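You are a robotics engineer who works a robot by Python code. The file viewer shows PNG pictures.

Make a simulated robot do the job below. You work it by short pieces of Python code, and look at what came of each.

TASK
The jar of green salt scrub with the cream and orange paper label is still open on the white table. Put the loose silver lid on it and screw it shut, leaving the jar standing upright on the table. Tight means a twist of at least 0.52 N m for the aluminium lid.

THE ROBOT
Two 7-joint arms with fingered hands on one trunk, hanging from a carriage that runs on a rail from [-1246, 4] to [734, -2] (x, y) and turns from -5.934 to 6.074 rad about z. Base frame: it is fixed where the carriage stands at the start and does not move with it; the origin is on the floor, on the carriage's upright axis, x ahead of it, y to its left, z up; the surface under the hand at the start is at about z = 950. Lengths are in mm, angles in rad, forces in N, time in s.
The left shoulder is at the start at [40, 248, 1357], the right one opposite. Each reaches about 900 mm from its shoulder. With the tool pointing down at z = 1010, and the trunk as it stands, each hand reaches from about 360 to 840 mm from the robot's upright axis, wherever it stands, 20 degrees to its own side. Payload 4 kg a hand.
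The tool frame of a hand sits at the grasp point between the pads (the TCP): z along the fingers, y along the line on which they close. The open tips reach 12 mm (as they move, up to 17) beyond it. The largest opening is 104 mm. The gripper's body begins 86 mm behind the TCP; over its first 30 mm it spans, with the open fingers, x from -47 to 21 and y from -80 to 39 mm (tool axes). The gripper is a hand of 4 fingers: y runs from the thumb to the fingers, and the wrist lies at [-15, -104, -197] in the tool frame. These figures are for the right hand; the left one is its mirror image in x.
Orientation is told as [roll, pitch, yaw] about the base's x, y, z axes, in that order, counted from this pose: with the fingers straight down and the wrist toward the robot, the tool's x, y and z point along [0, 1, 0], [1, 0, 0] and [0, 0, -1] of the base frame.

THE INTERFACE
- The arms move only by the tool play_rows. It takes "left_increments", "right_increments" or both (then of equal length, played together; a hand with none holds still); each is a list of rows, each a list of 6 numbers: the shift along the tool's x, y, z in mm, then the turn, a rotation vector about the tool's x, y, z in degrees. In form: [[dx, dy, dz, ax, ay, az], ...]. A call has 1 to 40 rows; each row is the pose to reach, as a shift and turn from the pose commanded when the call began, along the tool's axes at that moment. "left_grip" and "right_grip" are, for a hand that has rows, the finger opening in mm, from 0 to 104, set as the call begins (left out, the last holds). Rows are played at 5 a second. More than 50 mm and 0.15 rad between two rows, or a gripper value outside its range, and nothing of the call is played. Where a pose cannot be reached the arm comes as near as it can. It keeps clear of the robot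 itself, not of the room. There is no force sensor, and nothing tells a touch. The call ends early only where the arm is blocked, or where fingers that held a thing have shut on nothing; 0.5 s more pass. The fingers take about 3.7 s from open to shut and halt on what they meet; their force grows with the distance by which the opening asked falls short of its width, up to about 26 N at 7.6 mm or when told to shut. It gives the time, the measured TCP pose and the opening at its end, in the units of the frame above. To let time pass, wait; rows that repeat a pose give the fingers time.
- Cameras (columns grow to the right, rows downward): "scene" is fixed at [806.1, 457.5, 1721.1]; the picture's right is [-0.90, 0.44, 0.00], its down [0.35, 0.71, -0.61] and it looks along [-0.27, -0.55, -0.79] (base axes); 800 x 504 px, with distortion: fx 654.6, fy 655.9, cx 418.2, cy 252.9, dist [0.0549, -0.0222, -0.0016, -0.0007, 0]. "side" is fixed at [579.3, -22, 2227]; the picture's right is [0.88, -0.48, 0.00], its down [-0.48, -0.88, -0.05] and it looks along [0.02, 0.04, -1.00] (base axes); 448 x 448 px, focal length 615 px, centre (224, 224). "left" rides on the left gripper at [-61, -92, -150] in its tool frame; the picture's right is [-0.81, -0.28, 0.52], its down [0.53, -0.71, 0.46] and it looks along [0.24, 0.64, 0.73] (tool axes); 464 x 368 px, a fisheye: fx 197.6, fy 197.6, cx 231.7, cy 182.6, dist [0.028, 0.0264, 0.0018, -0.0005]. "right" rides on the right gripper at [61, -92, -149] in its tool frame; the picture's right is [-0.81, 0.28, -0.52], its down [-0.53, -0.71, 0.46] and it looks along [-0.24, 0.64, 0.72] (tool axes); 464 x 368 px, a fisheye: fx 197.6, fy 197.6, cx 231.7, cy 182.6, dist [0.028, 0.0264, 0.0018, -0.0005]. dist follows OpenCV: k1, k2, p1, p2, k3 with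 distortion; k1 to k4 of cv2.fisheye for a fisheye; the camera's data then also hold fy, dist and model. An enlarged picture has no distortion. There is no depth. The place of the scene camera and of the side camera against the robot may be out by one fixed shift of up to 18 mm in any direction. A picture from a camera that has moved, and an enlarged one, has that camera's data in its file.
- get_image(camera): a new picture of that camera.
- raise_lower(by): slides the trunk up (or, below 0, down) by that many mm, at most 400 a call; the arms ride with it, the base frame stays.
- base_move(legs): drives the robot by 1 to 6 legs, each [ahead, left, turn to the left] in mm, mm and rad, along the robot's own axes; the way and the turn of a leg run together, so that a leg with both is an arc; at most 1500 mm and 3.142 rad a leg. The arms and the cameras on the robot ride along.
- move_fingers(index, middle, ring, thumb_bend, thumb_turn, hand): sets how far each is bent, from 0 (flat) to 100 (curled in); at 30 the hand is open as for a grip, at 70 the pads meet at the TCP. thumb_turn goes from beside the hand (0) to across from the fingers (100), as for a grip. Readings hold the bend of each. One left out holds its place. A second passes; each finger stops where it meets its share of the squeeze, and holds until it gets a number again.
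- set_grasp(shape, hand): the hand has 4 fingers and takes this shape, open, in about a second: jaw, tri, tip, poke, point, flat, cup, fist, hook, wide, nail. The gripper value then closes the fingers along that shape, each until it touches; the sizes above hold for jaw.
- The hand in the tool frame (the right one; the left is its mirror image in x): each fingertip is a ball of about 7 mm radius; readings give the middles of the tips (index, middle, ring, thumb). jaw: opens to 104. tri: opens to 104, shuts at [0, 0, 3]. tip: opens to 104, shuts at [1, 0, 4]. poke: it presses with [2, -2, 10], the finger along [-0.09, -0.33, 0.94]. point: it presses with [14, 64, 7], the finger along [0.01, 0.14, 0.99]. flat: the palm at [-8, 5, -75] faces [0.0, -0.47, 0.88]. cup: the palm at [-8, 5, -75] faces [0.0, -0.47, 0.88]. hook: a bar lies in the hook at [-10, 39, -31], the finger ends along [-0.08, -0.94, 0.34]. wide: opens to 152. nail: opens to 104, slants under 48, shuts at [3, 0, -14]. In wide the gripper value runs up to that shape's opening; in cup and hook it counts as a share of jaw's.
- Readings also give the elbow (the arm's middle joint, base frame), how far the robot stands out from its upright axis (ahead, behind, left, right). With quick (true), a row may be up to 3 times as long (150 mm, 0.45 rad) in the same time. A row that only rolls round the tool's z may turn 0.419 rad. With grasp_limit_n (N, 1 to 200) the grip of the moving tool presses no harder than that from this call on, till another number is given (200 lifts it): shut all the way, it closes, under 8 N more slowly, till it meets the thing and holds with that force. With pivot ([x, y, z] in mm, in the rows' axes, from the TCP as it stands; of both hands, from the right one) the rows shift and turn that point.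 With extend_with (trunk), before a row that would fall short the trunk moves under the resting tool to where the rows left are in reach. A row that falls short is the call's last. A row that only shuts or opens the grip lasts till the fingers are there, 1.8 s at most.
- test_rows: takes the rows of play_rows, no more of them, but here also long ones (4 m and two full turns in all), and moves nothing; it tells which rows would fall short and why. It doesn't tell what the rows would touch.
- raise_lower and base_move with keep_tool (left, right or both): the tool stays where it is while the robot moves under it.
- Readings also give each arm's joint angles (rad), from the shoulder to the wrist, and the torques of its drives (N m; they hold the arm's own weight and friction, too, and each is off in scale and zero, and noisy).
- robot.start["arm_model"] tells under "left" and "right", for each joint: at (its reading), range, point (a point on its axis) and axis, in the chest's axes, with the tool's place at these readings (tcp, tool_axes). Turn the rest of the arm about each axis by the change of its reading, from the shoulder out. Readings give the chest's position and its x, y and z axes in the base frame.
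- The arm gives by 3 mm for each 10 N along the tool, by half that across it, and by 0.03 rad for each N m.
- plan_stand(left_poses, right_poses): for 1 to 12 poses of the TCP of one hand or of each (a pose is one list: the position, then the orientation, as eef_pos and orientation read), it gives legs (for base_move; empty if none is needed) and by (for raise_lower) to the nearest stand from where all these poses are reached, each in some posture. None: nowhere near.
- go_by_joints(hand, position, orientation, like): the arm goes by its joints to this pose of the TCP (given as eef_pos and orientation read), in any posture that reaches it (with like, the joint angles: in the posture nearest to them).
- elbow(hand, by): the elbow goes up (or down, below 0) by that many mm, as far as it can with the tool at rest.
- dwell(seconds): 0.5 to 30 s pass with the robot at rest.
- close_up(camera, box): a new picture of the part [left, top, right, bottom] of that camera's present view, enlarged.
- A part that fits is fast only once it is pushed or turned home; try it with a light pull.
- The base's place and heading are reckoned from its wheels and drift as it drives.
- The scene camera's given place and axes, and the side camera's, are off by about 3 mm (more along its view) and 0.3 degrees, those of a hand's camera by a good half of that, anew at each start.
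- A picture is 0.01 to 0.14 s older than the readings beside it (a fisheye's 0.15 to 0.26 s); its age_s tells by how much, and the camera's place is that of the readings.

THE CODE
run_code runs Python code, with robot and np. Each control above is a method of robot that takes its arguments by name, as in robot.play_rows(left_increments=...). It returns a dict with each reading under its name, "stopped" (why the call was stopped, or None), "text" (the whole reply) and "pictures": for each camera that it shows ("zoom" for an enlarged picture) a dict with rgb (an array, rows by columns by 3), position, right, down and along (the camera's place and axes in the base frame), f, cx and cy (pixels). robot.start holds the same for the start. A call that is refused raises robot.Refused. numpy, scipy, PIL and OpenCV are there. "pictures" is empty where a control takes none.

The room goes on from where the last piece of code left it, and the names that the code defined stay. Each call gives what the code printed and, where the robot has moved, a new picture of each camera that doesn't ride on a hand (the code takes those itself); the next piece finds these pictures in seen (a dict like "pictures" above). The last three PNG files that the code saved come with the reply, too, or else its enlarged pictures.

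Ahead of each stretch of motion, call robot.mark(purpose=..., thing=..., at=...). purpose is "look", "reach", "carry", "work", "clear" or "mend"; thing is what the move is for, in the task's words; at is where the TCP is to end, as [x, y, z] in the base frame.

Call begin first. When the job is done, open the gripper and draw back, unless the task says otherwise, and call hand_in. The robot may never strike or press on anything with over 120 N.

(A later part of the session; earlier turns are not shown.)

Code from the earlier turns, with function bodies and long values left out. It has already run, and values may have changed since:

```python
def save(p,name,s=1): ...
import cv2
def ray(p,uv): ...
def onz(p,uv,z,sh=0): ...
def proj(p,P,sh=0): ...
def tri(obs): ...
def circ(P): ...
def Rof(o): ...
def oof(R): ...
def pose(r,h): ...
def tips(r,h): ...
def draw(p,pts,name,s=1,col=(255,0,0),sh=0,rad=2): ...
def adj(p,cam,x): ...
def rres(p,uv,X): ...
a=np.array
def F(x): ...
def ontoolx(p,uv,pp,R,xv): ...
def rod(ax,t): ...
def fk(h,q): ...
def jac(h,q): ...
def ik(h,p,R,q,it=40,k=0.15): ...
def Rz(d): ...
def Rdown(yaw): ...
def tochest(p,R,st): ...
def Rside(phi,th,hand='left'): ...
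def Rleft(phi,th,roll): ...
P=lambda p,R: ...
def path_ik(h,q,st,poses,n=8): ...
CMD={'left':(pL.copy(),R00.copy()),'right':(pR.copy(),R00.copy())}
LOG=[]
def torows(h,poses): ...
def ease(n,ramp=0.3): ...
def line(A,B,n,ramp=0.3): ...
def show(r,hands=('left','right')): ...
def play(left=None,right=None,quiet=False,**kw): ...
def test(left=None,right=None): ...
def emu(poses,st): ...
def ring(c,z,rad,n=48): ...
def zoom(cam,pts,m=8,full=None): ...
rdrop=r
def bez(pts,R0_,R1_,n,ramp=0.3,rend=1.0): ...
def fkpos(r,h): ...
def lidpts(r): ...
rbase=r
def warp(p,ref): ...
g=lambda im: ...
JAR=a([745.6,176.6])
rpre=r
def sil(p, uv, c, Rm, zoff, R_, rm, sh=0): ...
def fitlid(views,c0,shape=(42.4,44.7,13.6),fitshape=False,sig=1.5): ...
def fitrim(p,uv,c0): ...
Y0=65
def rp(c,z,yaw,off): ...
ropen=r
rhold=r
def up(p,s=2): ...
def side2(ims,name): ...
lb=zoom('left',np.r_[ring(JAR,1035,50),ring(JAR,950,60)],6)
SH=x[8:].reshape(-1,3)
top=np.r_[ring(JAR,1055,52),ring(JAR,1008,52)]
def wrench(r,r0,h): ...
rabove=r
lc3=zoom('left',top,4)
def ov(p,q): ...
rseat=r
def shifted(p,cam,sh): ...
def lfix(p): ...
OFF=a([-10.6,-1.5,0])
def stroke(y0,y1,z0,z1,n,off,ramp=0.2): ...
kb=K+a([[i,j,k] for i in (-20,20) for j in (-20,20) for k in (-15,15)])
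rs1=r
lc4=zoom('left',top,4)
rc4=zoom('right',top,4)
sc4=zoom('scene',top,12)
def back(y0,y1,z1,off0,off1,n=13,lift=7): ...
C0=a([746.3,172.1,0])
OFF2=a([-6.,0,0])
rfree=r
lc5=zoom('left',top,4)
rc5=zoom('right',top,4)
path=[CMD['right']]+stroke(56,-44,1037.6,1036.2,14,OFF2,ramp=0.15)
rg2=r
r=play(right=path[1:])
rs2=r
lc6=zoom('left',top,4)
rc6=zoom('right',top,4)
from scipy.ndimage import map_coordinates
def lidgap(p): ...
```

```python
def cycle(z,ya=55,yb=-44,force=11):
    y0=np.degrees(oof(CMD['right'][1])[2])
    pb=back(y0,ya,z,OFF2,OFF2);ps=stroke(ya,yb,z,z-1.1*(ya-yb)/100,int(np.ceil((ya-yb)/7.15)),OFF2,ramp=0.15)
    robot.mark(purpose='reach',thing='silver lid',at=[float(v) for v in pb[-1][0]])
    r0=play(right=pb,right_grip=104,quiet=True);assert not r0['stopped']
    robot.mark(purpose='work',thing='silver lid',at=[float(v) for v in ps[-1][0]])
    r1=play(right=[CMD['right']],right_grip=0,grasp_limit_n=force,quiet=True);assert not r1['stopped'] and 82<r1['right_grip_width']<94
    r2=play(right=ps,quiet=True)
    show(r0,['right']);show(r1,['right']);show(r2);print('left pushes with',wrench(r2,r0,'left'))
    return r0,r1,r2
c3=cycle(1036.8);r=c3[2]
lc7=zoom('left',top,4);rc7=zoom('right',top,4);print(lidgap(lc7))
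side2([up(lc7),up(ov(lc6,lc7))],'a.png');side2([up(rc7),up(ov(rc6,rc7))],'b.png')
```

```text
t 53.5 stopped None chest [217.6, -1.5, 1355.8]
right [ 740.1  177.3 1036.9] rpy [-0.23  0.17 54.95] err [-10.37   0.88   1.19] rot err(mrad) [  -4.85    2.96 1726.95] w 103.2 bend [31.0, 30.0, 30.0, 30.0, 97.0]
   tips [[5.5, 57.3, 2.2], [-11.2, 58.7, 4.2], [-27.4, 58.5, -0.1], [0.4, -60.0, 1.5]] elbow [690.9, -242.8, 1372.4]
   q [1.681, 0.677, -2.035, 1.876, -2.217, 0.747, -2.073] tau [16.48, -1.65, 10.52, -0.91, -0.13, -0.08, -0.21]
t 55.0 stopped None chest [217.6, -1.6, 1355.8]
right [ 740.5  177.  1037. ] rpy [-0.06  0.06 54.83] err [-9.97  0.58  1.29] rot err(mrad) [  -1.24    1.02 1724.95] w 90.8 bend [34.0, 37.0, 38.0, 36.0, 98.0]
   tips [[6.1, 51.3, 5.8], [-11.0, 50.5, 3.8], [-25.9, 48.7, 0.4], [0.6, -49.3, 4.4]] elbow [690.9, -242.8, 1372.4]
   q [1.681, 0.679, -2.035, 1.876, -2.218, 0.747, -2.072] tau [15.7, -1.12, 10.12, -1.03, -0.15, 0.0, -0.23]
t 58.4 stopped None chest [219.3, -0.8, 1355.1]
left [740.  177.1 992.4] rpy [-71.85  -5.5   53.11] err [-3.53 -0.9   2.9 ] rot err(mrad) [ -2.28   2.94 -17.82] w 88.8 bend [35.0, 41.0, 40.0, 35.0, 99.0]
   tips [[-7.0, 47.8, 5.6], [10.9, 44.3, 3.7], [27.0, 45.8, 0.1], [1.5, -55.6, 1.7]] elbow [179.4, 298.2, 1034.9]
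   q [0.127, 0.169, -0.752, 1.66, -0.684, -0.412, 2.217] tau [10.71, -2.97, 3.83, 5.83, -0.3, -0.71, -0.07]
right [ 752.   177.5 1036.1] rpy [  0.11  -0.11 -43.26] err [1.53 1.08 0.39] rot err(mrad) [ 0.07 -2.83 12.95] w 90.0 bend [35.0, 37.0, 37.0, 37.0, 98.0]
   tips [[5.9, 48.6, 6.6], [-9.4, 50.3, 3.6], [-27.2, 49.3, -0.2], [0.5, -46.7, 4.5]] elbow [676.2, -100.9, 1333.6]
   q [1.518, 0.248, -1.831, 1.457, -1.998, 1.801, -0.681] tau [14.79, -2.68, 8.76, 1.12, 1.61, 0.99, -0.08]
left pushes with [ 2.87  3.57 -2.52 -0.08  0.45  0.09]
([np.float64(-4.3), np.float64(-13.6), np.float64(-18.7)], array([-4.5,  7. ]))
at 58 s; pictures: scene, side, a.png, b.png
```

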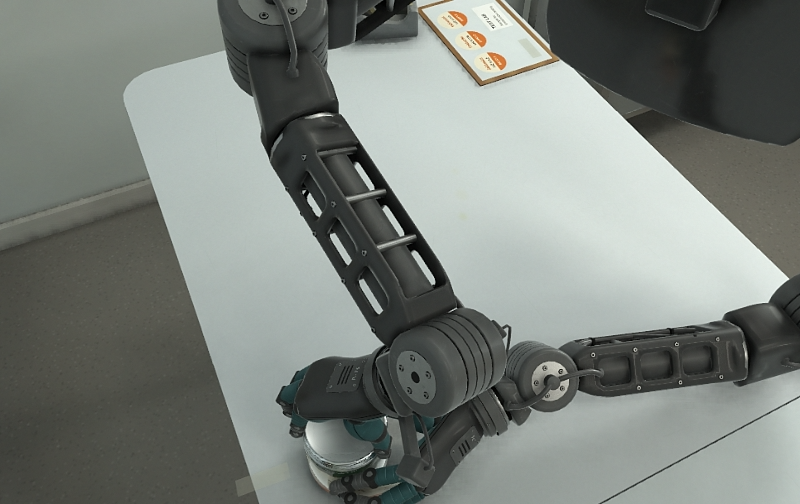

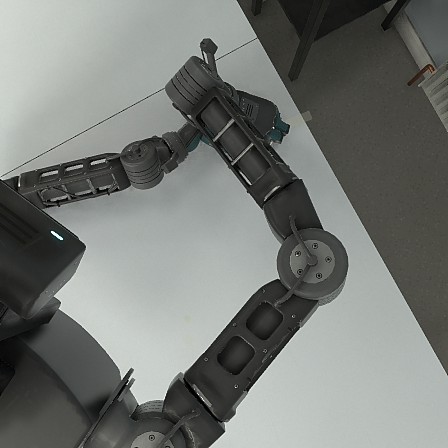

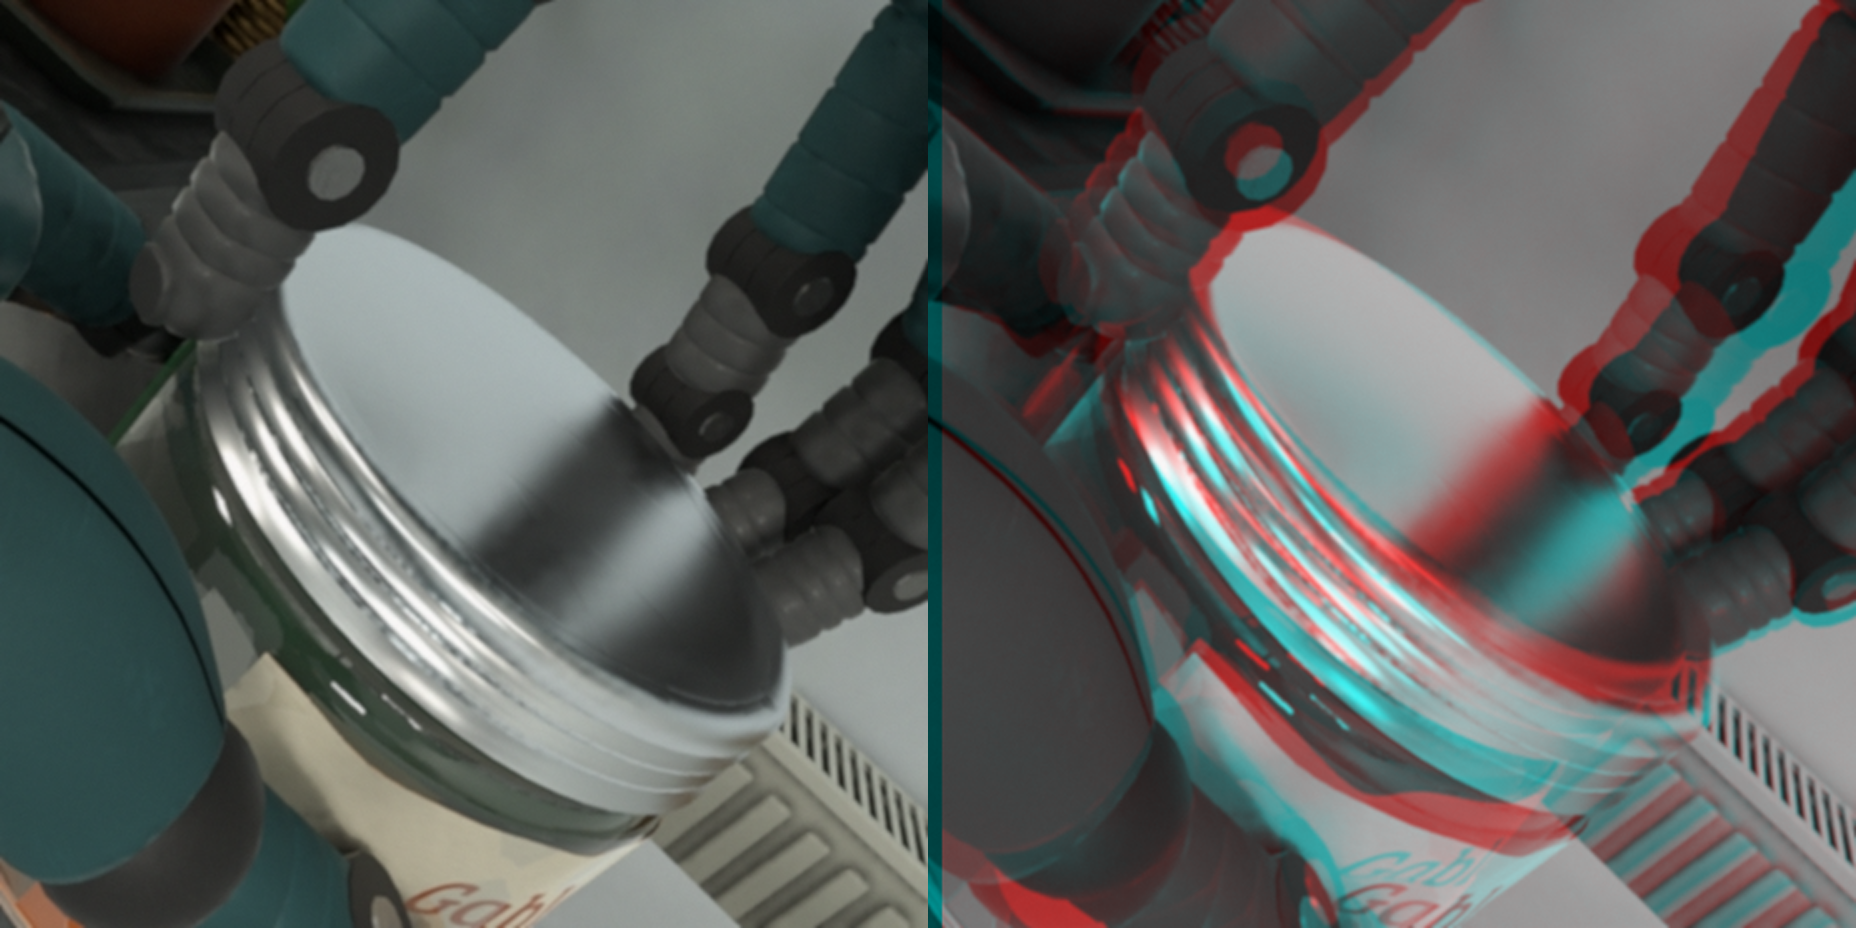

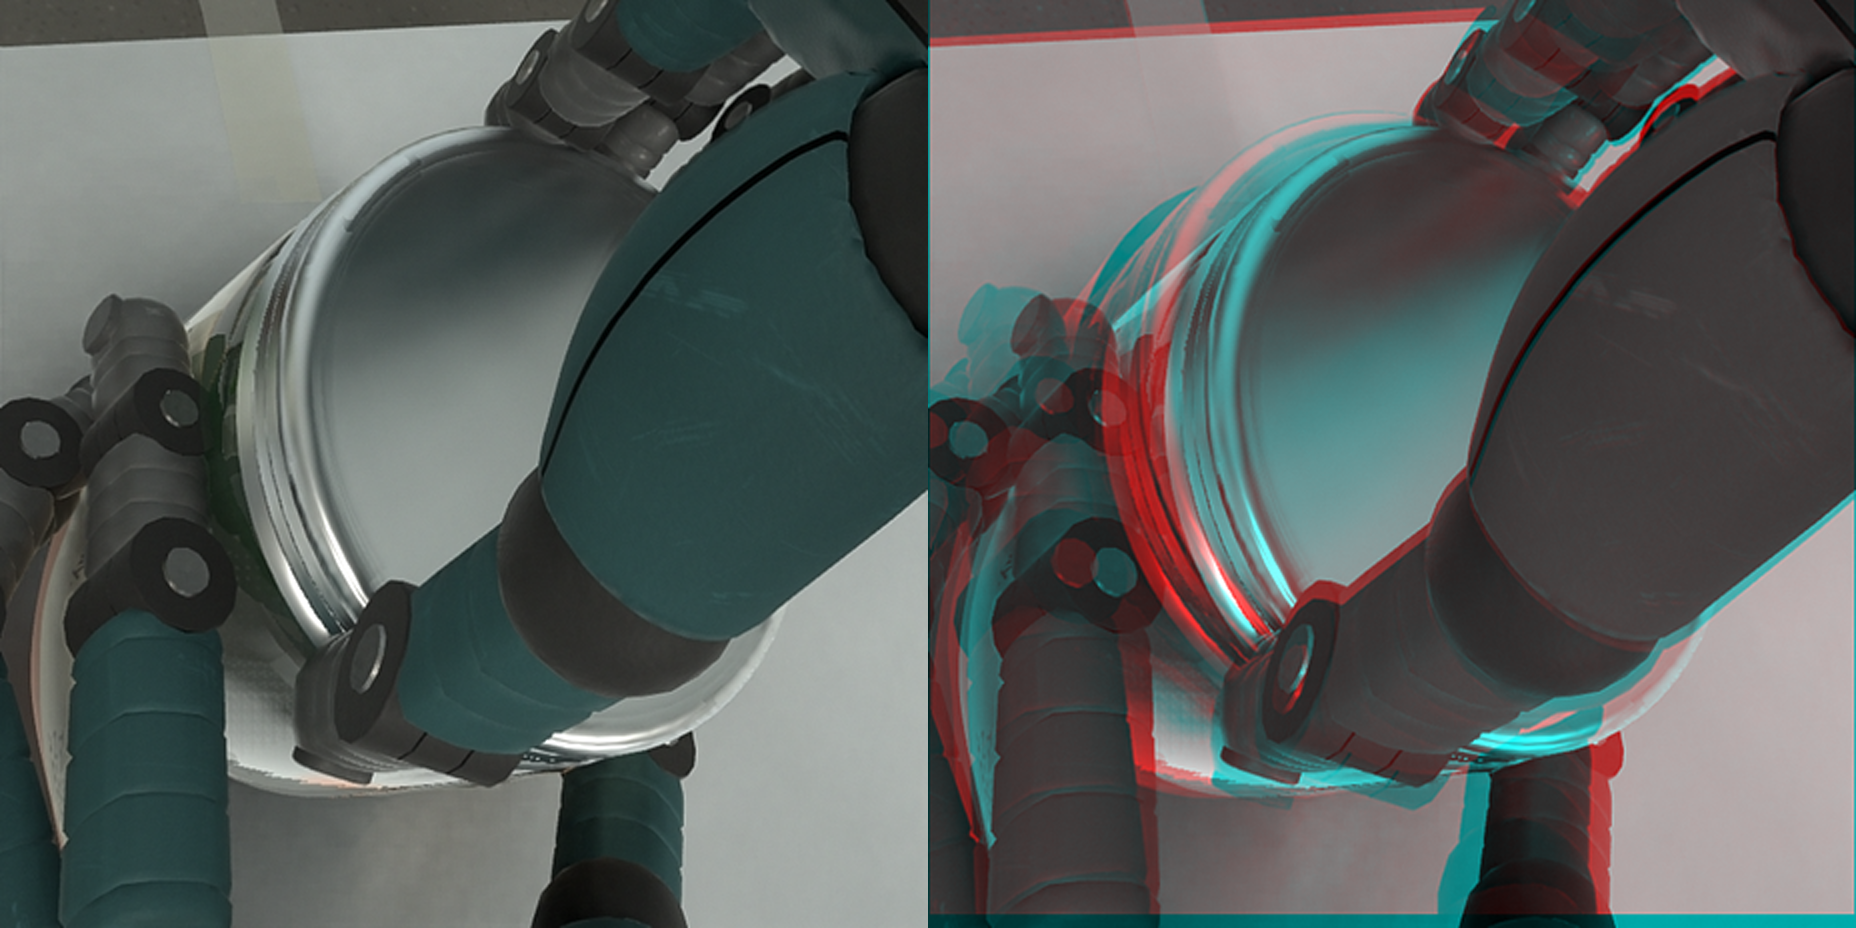

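```python
def greg(h,q):
    p,R,Pj,A=fk(h,a(q));up_=a([0,0,1.]);cols=[]
    def pm(pt,n): return a([np.cross(A[i],pt-Pj[i])@up_/1000 if i<n else 0 for i in range(7)])
    cols=[pm(Pj[3],3),pm(Pj[5],5)]+[np.cross(A,R[:,k])@up_ for k in range(3)]
    return np.c_[a(cols).T,np.eye(7)]
W=1/a([.45,.45,.3,.22,.06,.07,.025])
def gfit(h,rs):
    A_=np.vstack([greg(h,q[h+'_joint angles'])*W[:,None] for q in rs]);b=np.concatenate([a(q[h+'_joint torques'])*W for q in rs])
    Rg_=np.c_[np.zeros((7,5)),np.diag(W/1.5)]
    th=np.linalg.lstsq(np.r_[A_,Rg_],np.r_[b,np.zeros(7)],rcond=None)[0];print(h,th,((A_@th-b).reshape(-1,7)/W).std(0));return th
freeR=[robot.start,LOG[0][0],rdrop,LOG[4][0],LOG[7][0],LOG[8][0],rbase,rpre,ropen,rhold,rabove,rfree,c3[0]]
TH={'right':gfit('right',freeR),'left':gfit('left',[robot.start,LOG[0][0],rdrop,rbase,rpre,ropen])}
def wr(r,h,c):
    q=a(r[h+'_joint angles']);J,_,_,_=jac(h,q);dt=a(r[h+'_joint torques'])-greg(h,q)@TH[h];B=a(r['chest axes']).T
    M=np.linalg.pinv(J.T*W[:,None]);d=(pose(r,h)[0]-a(c))/1000
    G=np.block([[B,np.zeros((3,3))],[np.cross(d,B.T).T,B]])@M
    return G@(dt*W),np.sqrt((G**2).sum(1))
for n,q in [('hold',rhold),('seat',rseat),('s1',rs1),('free',rfree),('g2',rg2),('s2',rs2),('free',c3[0]),('g3',c3[1]),('s3',c3[2])]:
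    c=[742,168,1036] if n=='s3' else [746.4,173.9,1036]
    print(n,'R',wr(q,'right',c)[0],'L',wr(q,'left',c)[0])
print('sd',wr(q,'right',c)[1],wr(q,'left',c)[1],wr(c3[1],'right',c)[1])
sc7=zoom('scene',top,12);ks=zoom('scene',kb,4);kr=zoom('right',kb,2)
lb7=zoom('left',np.r_[ring(JAR,1045,50),ring(JAR,950,60)],6)
save(ks,'a.png',1.5);save(ov(sc4,sc7),'b.png',2);side2([up(kr),up(ov(lb,lb7))],'c.png')
```

```text
right [23.78 24.34 -0.16  0.54  0.71 -1.33 -0.72  1.22 -0.48  0.21 -0.01 -0.06] [0.45 0.45 0.19 0.19 0.05 0.07 0.03]
left [32.29 21.23 -0.09  0.52  0.56  0.87 -0.56  0.19 -0.03  0.05 -0.    0.02] [0.33 0.19 0.16 0.17 0.06 0.04 0.01]
hold R [ 0.2   0.26 -0.18 -0.03  0.09  0.06] L [-0.52 -2.66  0.3   0.07  0.07  0.31]
seat R [ 0.64 -0.72 -2.8   0.46 -0.14  0.03] L [ 0.04 -1.39 -1.51 -0.01 -0.52  0.17]
s1 R [-0.42  2.73 -4.96 -0.49 -0.11 -0.22] L [ 3.02 -1.27 -0.57  0.01 -0.09  0.01]
free R [ 0.94  1.4  -0.3  -0.25  0.28  0.15] L [ 3.16 -1.64 -2.2  -0.02 -0.76  0.3 ]
g2 R [ 0.68  1.13  0.23 -0.   -0.01 -0.05] L [ 1.51 -0.62 -1.29  0.02 -0.31  0.02]
s2 R [ 1.43  1.1  -0.55 -0.79 -0.06 -0.32] L [-1.5   1.57 -0.01  0.12  0.22 -0.16]
free R [ 0.98  2.33 -0.07 -0.64  0.3   0.02] L [ 2.2  -1.32 -0.61  0.04 -0.37  0.2 ]
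g3 R [ 1.21  1.23 -1.09 -0.39  0.26  0.07] L [ 2.89 -0.81 -2.07  0.04 -0.91  0.36]
s3 R [-6.57 -0.86 -2.72 -0.48 -0.18 -0.51] L [ 5.11  1.6  -3.17  0.09 -0.06  0.39]
sd [0.61 1.66 0.75 0.36 0.13 0.16] [1.54 0.78 0.73 0.04 0.26 0.22] [0.66 1.48 0.85 0.28 0.17 0.1 ]
at 58 s; pictures: a.png, b.png, c.png
```

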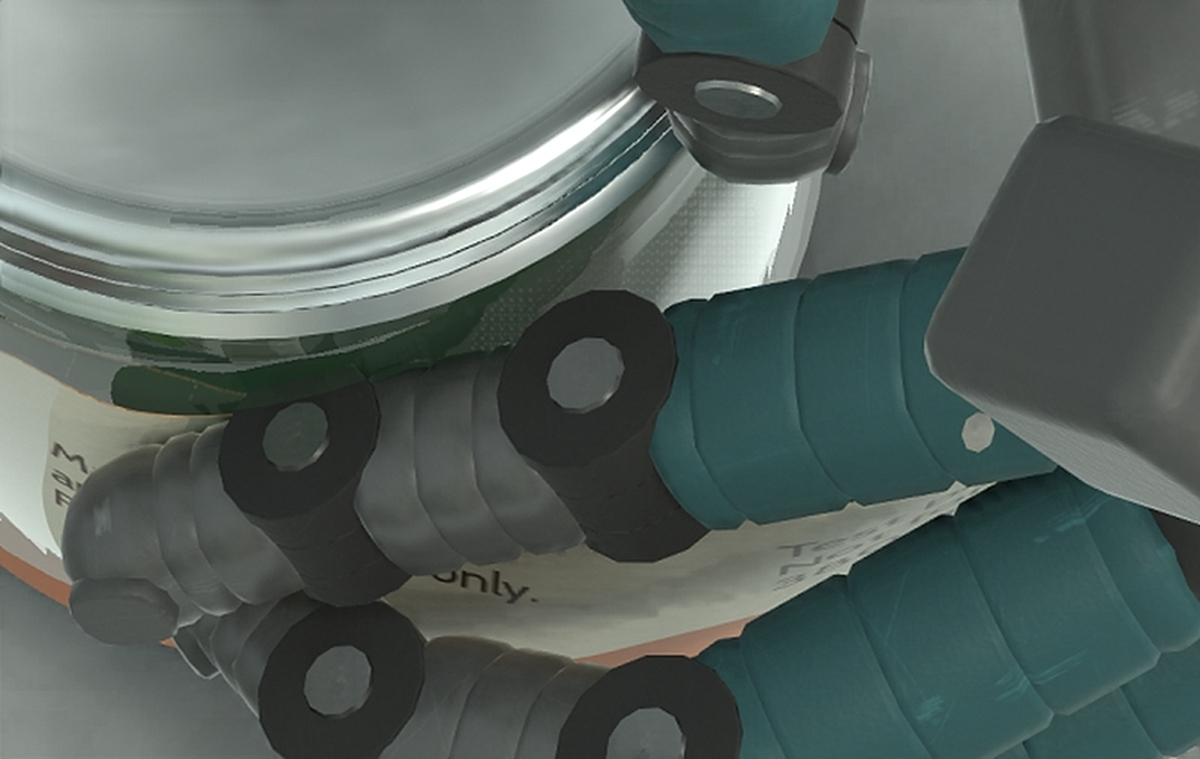

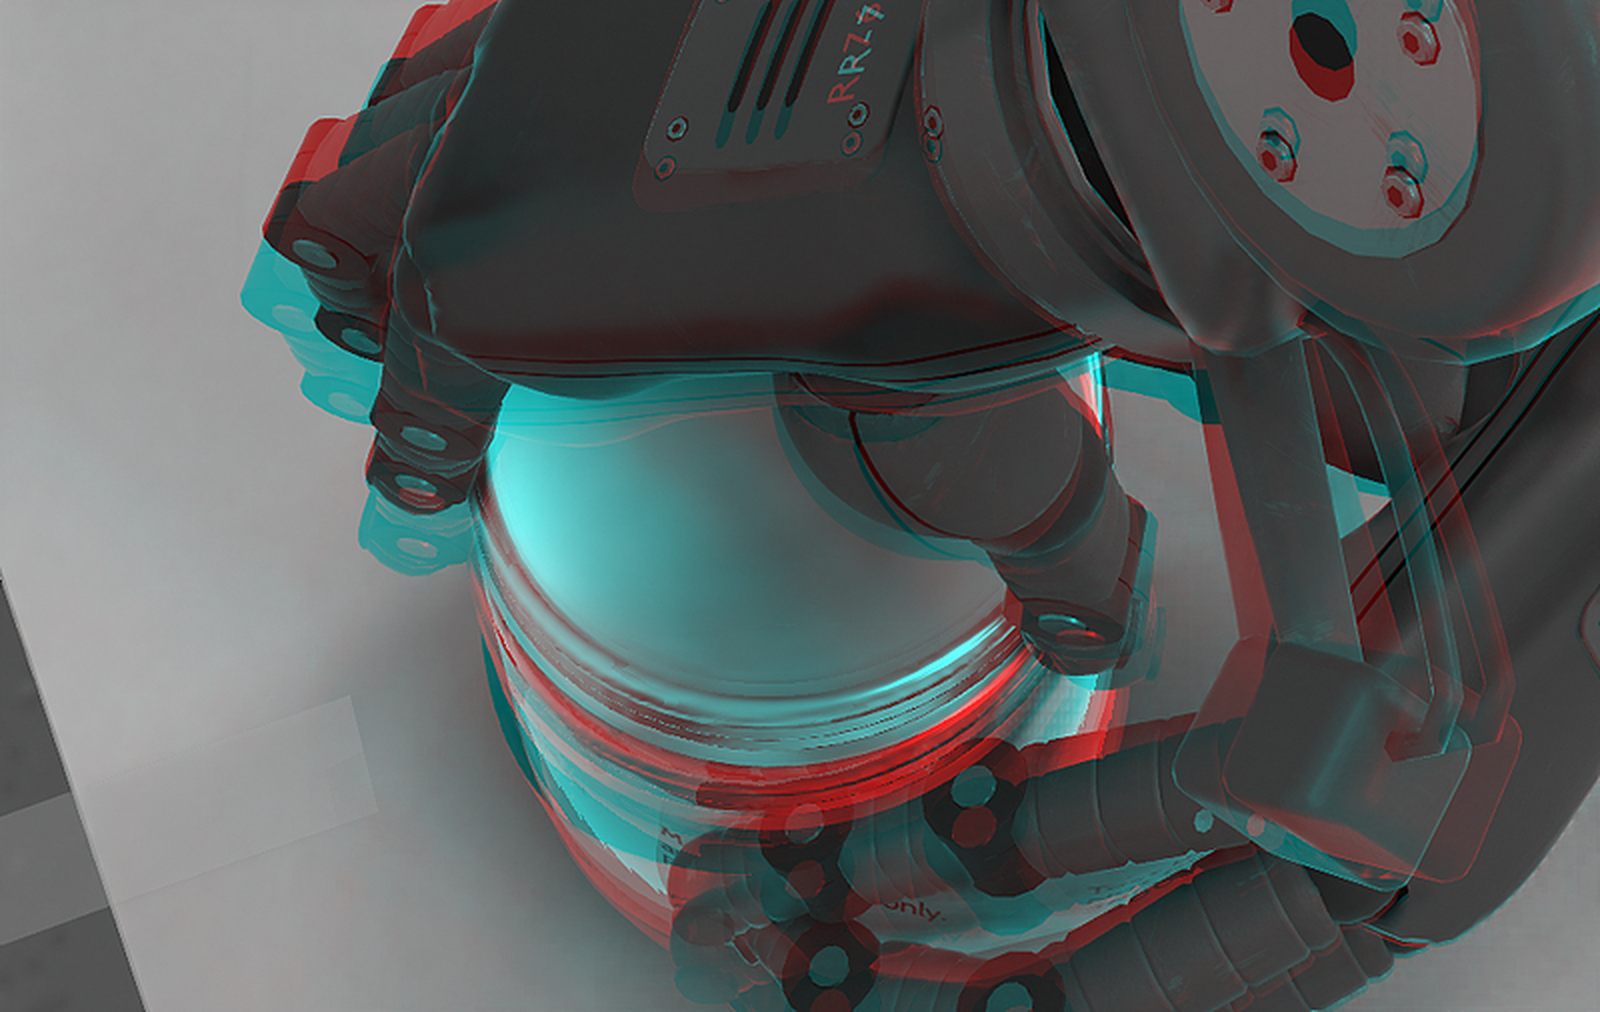

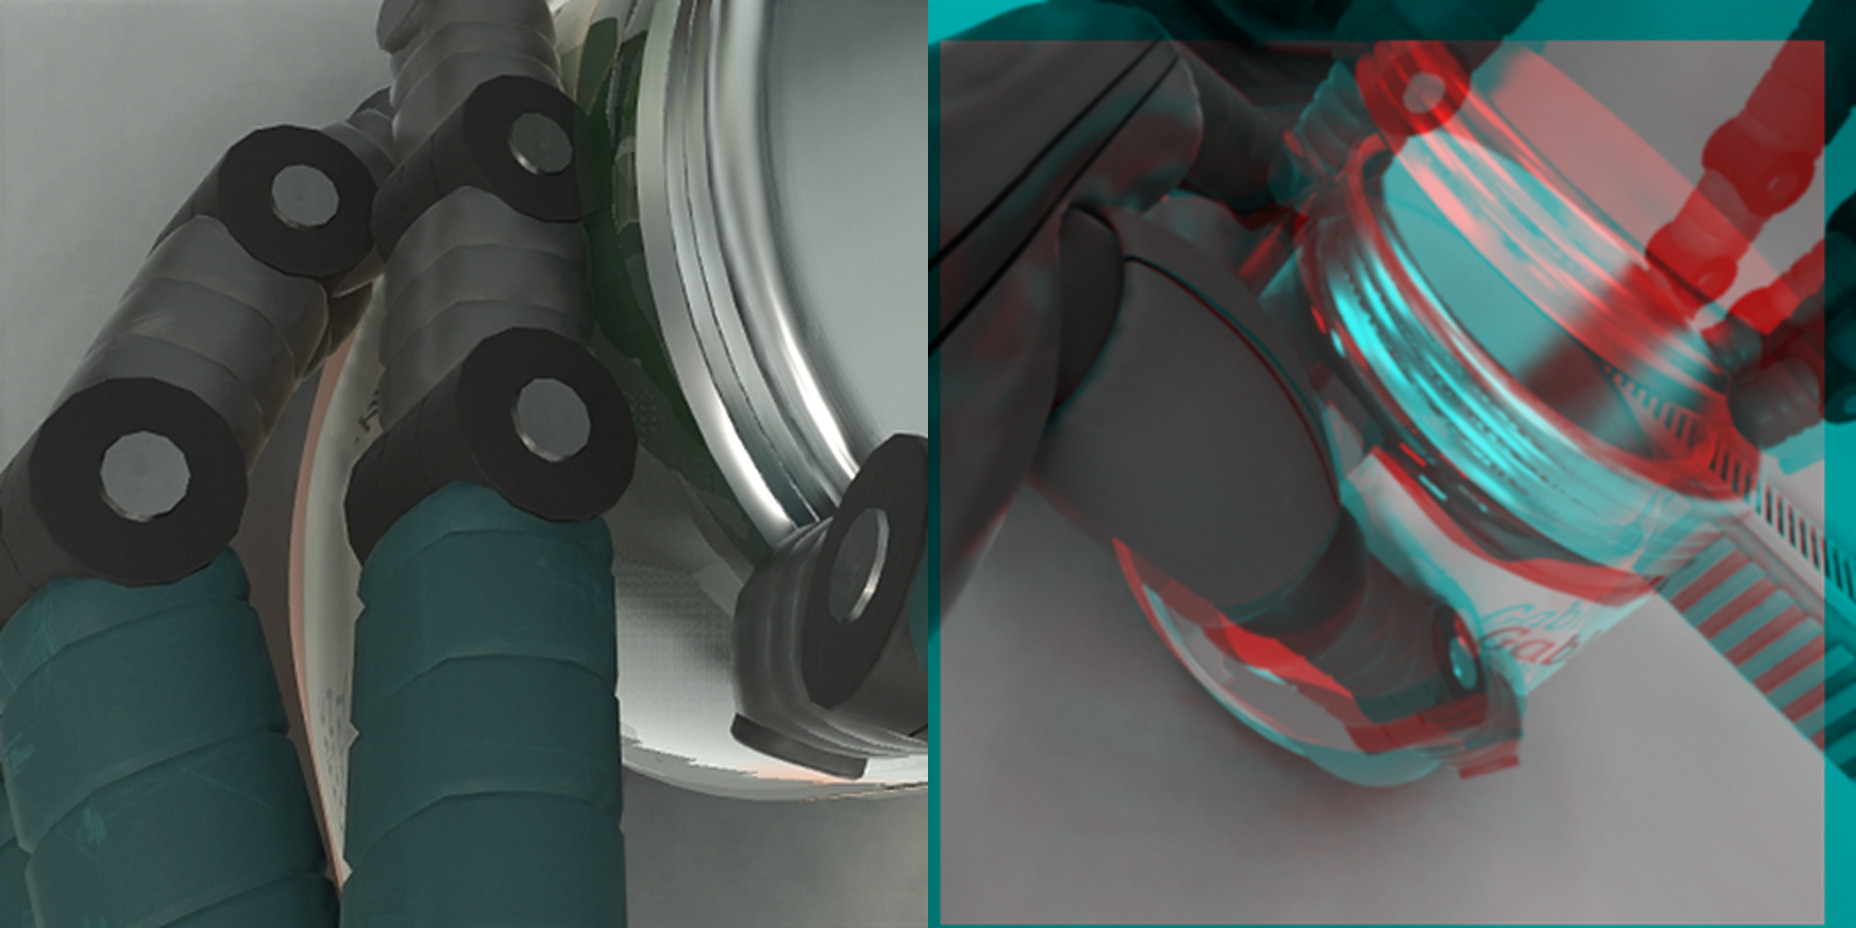

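```python
robot.mark(purpose='reach',thing='silver lid',at=[float(v) for v in rp(C0,1035,15,OFF2)[0]])
r=play(right=[CMD['right']],right_grip=104);show(r,['left']);rrel=r
lc8=zoom('left',top,4);rc8=zoom('right',top,4);sc8=zoom('scene',top,12);print(lidgap(lc8))
print('R',wr(r,'right',[744,170,1036])[0],'L',wr(r,'left',[744,170,1036])[0])
side2([up(lc8),up(ov(lc6,lc8))],'a.png');save(rc8,'b.png',2);save(sc8,'c.png',2)
```

```text
t 60.1 stopped None chest [217.4, -0.8, 1354.5]
right [ 748.2  176.6 1032.4] rpy [  0.    -0.11 -44.  ] err [-2.27  0.18 -3.31] rot err(mrad) [-1.39 -1.44 -0.06] w 96.3 bend [32.0, 30.0, 30.0, 33.0, 97.0]
   tips [[5.7, 58.5, 1.7], [-11.2, 59.3, 3.9], [-28.1, 60.1, -0.1], [0.5, -58.9, 2.1]] elbow [675.2, -102.3, 1325.0]
   q [1.515, 0.243, -1.831, 1.454, -1.991, 1.806, -0.668] tau [18.22, -0.85, 10.02, -0.68, -0.35, 0.65, -0.16]
t 60.1 stopped None chest [217.4, -0.8, 1354.5]
left [740.3 178.1 991.1] rpy [-71.68  -5.21  54.03] err [-3.23  0.1   1.6 ] rot err(mrad) [-4.6   8.27 -1.53] w 88.6 bend [35.0, 42.0, 40.0, 35.0, 98.0]
   tips [[-5.4, 47.2, 6.0], [10.9, 44.3, 3.7], [27.0, 45.8, 0.1], [-0.2, -55.0, 1.7]] elbow [182.9, 296.5, 1038.2]
   q [0.12, 0.157, -0.744, 1.656, -0.698, -0.421, 2.22] tau [11.05, -5.29, 1.99, 8.05, -0.46, 0.66, -0.09]
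([np.float64(3.3), np.float64(-4.6), np.float64(-8.8)], array([-4.25, -4.5 ]))
R [ 0.38 -0.28  0.39 -0.05 -0.25  0.11] L [ 3.4  -1.71 -1.19  0.05 -0.72  0.34]
at 62 s; pictures: scene, side, a.png, b.png, c.png
```

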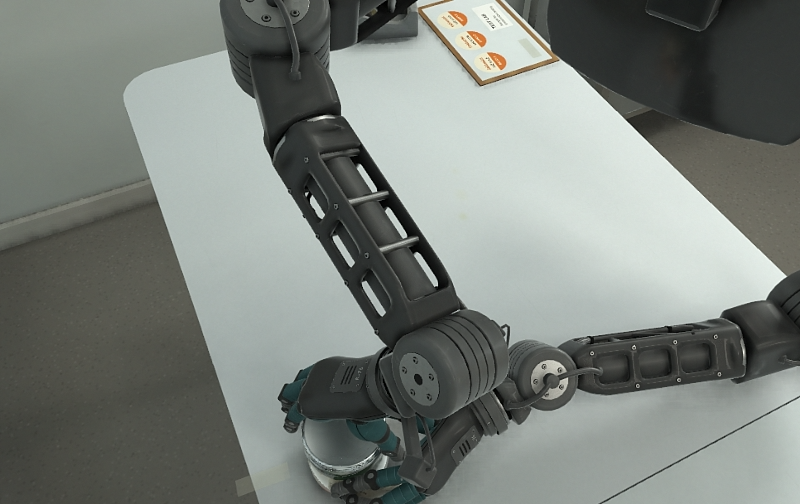

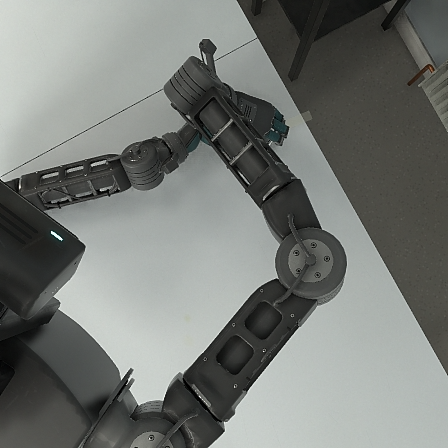

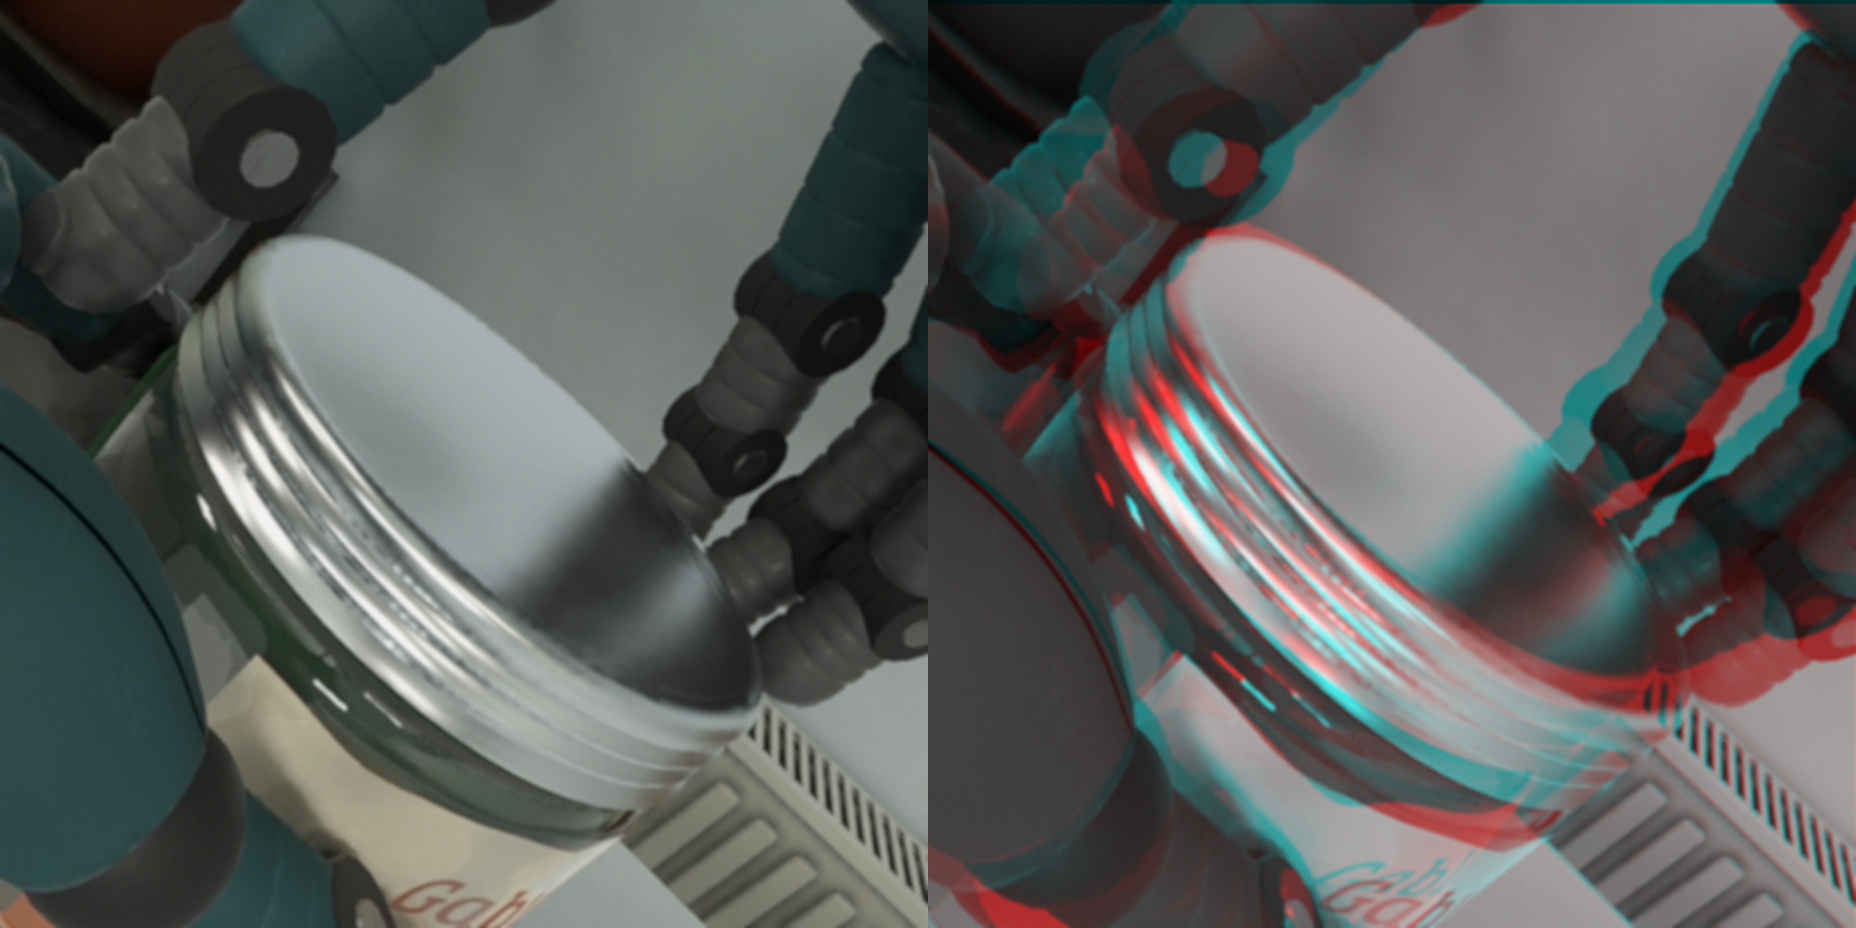

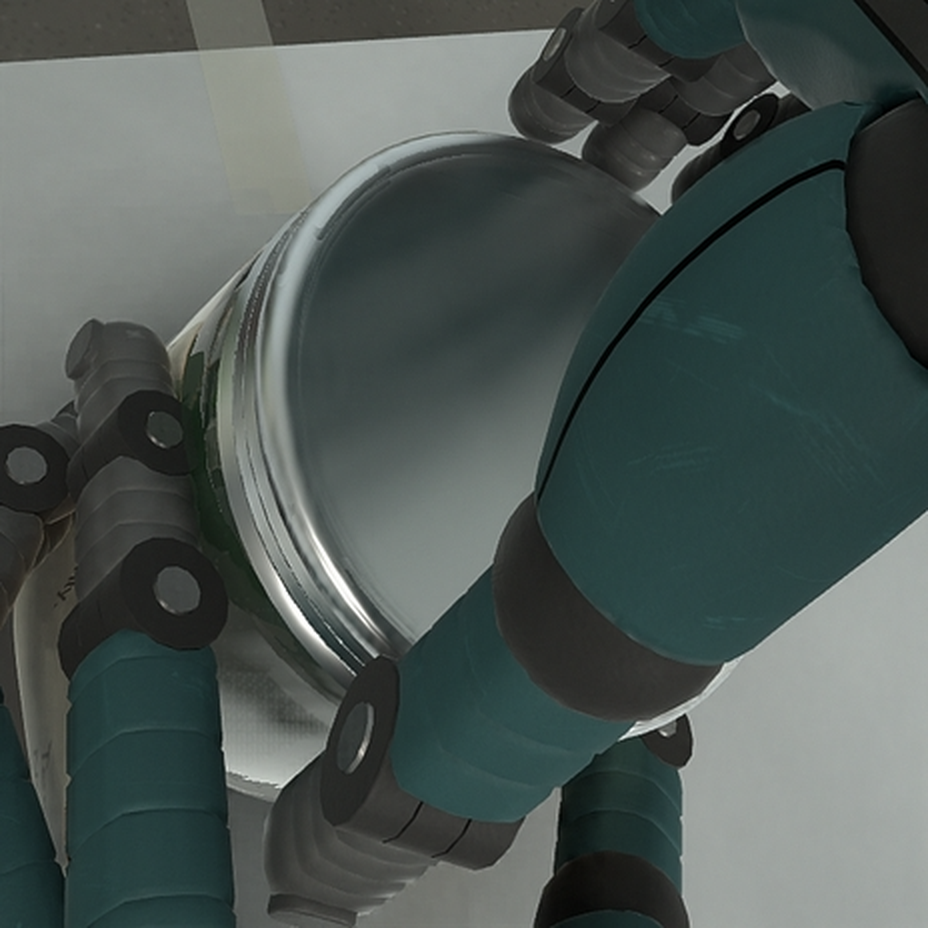

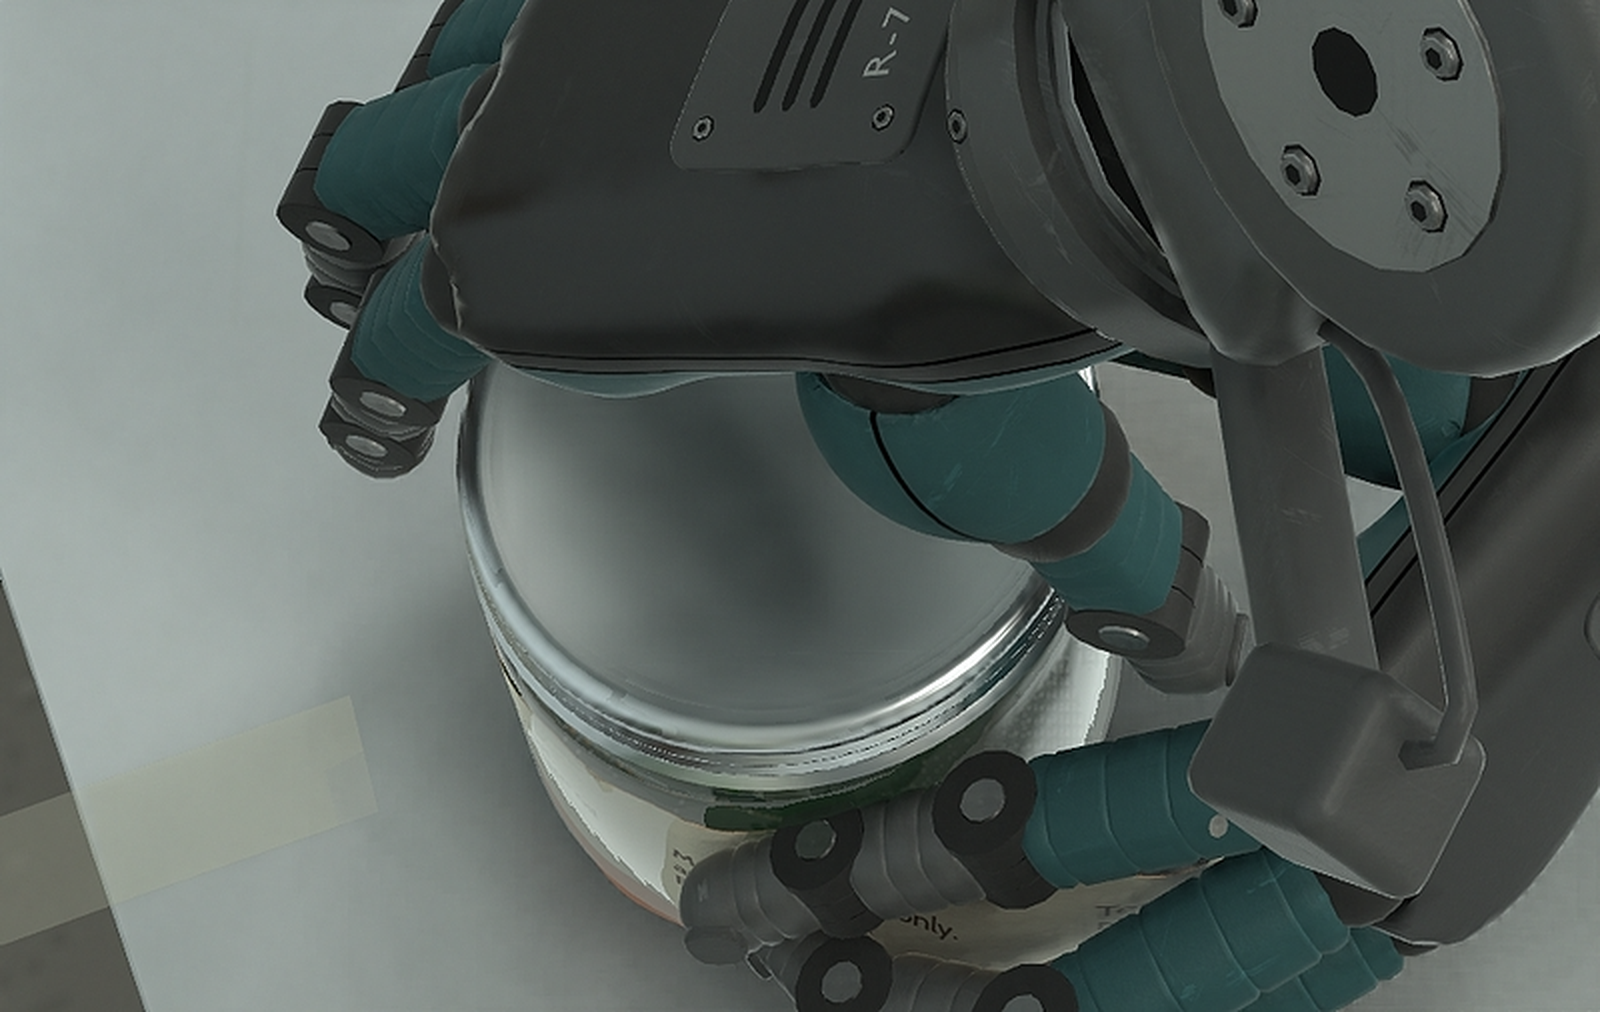

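```python
V8=[(shifted(lc8,'left',SH[0]),a([(290,235),(350,247),(430,286),(520,358),(600,438),(680,530),(740,625),(760,680)])/2,a([(175,360),(185,425),(230,510),(290,585),(360,655),(440,722),(530,778),(600,803)])/2),
(shifted(sc8,'scene',SH[2]),a([(475,370),(457,450),(468,540)])/2,a([(495,625),(560,717),(650,772),(760,791),(870,775),(960,735),(1030,675),(1065,630)])/2),
(shifted(rc8,'right',SH[1]),a([(450,130),(380,150),(320,196),(510,135),(570,153),(658,213)])/2,a([(235,330),(219,410),(228,490),(260,580),(310,650),(345,682)])/2)]
x8=fitlid(V8,[746,171,1039],shape=(42.17,44.89,11.22),sig=1.0)
p_,R_=pose(r,'right');print('in right tool',R_.T@(x8[:3]-x8[14:17]+SH[1]-p_))
p_,R_=pose(r,'left');print('in left tool',R_.T@(x8[:3]-[0,0,50]-p_))
print(tips(r,'left'),tips(r,'right'))
whole=np.r_[ring(JAR,1045,52),ring(JAR,950,60)]
lb8=zoom('left',whole,6);rb8=zoom('right',np.r_[whole,ring(JAR,980,85)],4)
side2([up(lb8),up(rb8)],'a.png')
save(robot.close_up(camera='scene',box=[290,440,390,504])['pictures']['zoom'],'b.png',1.5)
```

```text
cost 21.7 top centre [ 745.52  168.27 1040.29] tilt [0.87 0.36] shape [42.17 44.89 11.22] shifts [[0.9, -0.3, -0.1], [0.5, 0.6, -0.6], [-1.8, 0.1, 0.6]]
in right tool [-5.79  5.44 -7.29]
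in left tool [-2.8  -4.95  9.61]
[[773.72 211.56 998.62]
 [766.9  214.6  983.66]
 [761.67 221.83 969.71]
 [709.5  132.81 985.76]] [[ 794.24  140.06 1030.82]
 [ 783.08  127.34 1028.62]
 [ 771.91  114.64 1032.62]
 [ 706.18  217.87 1030.18]]
at 65 s; pictures: a.png, b.png
```

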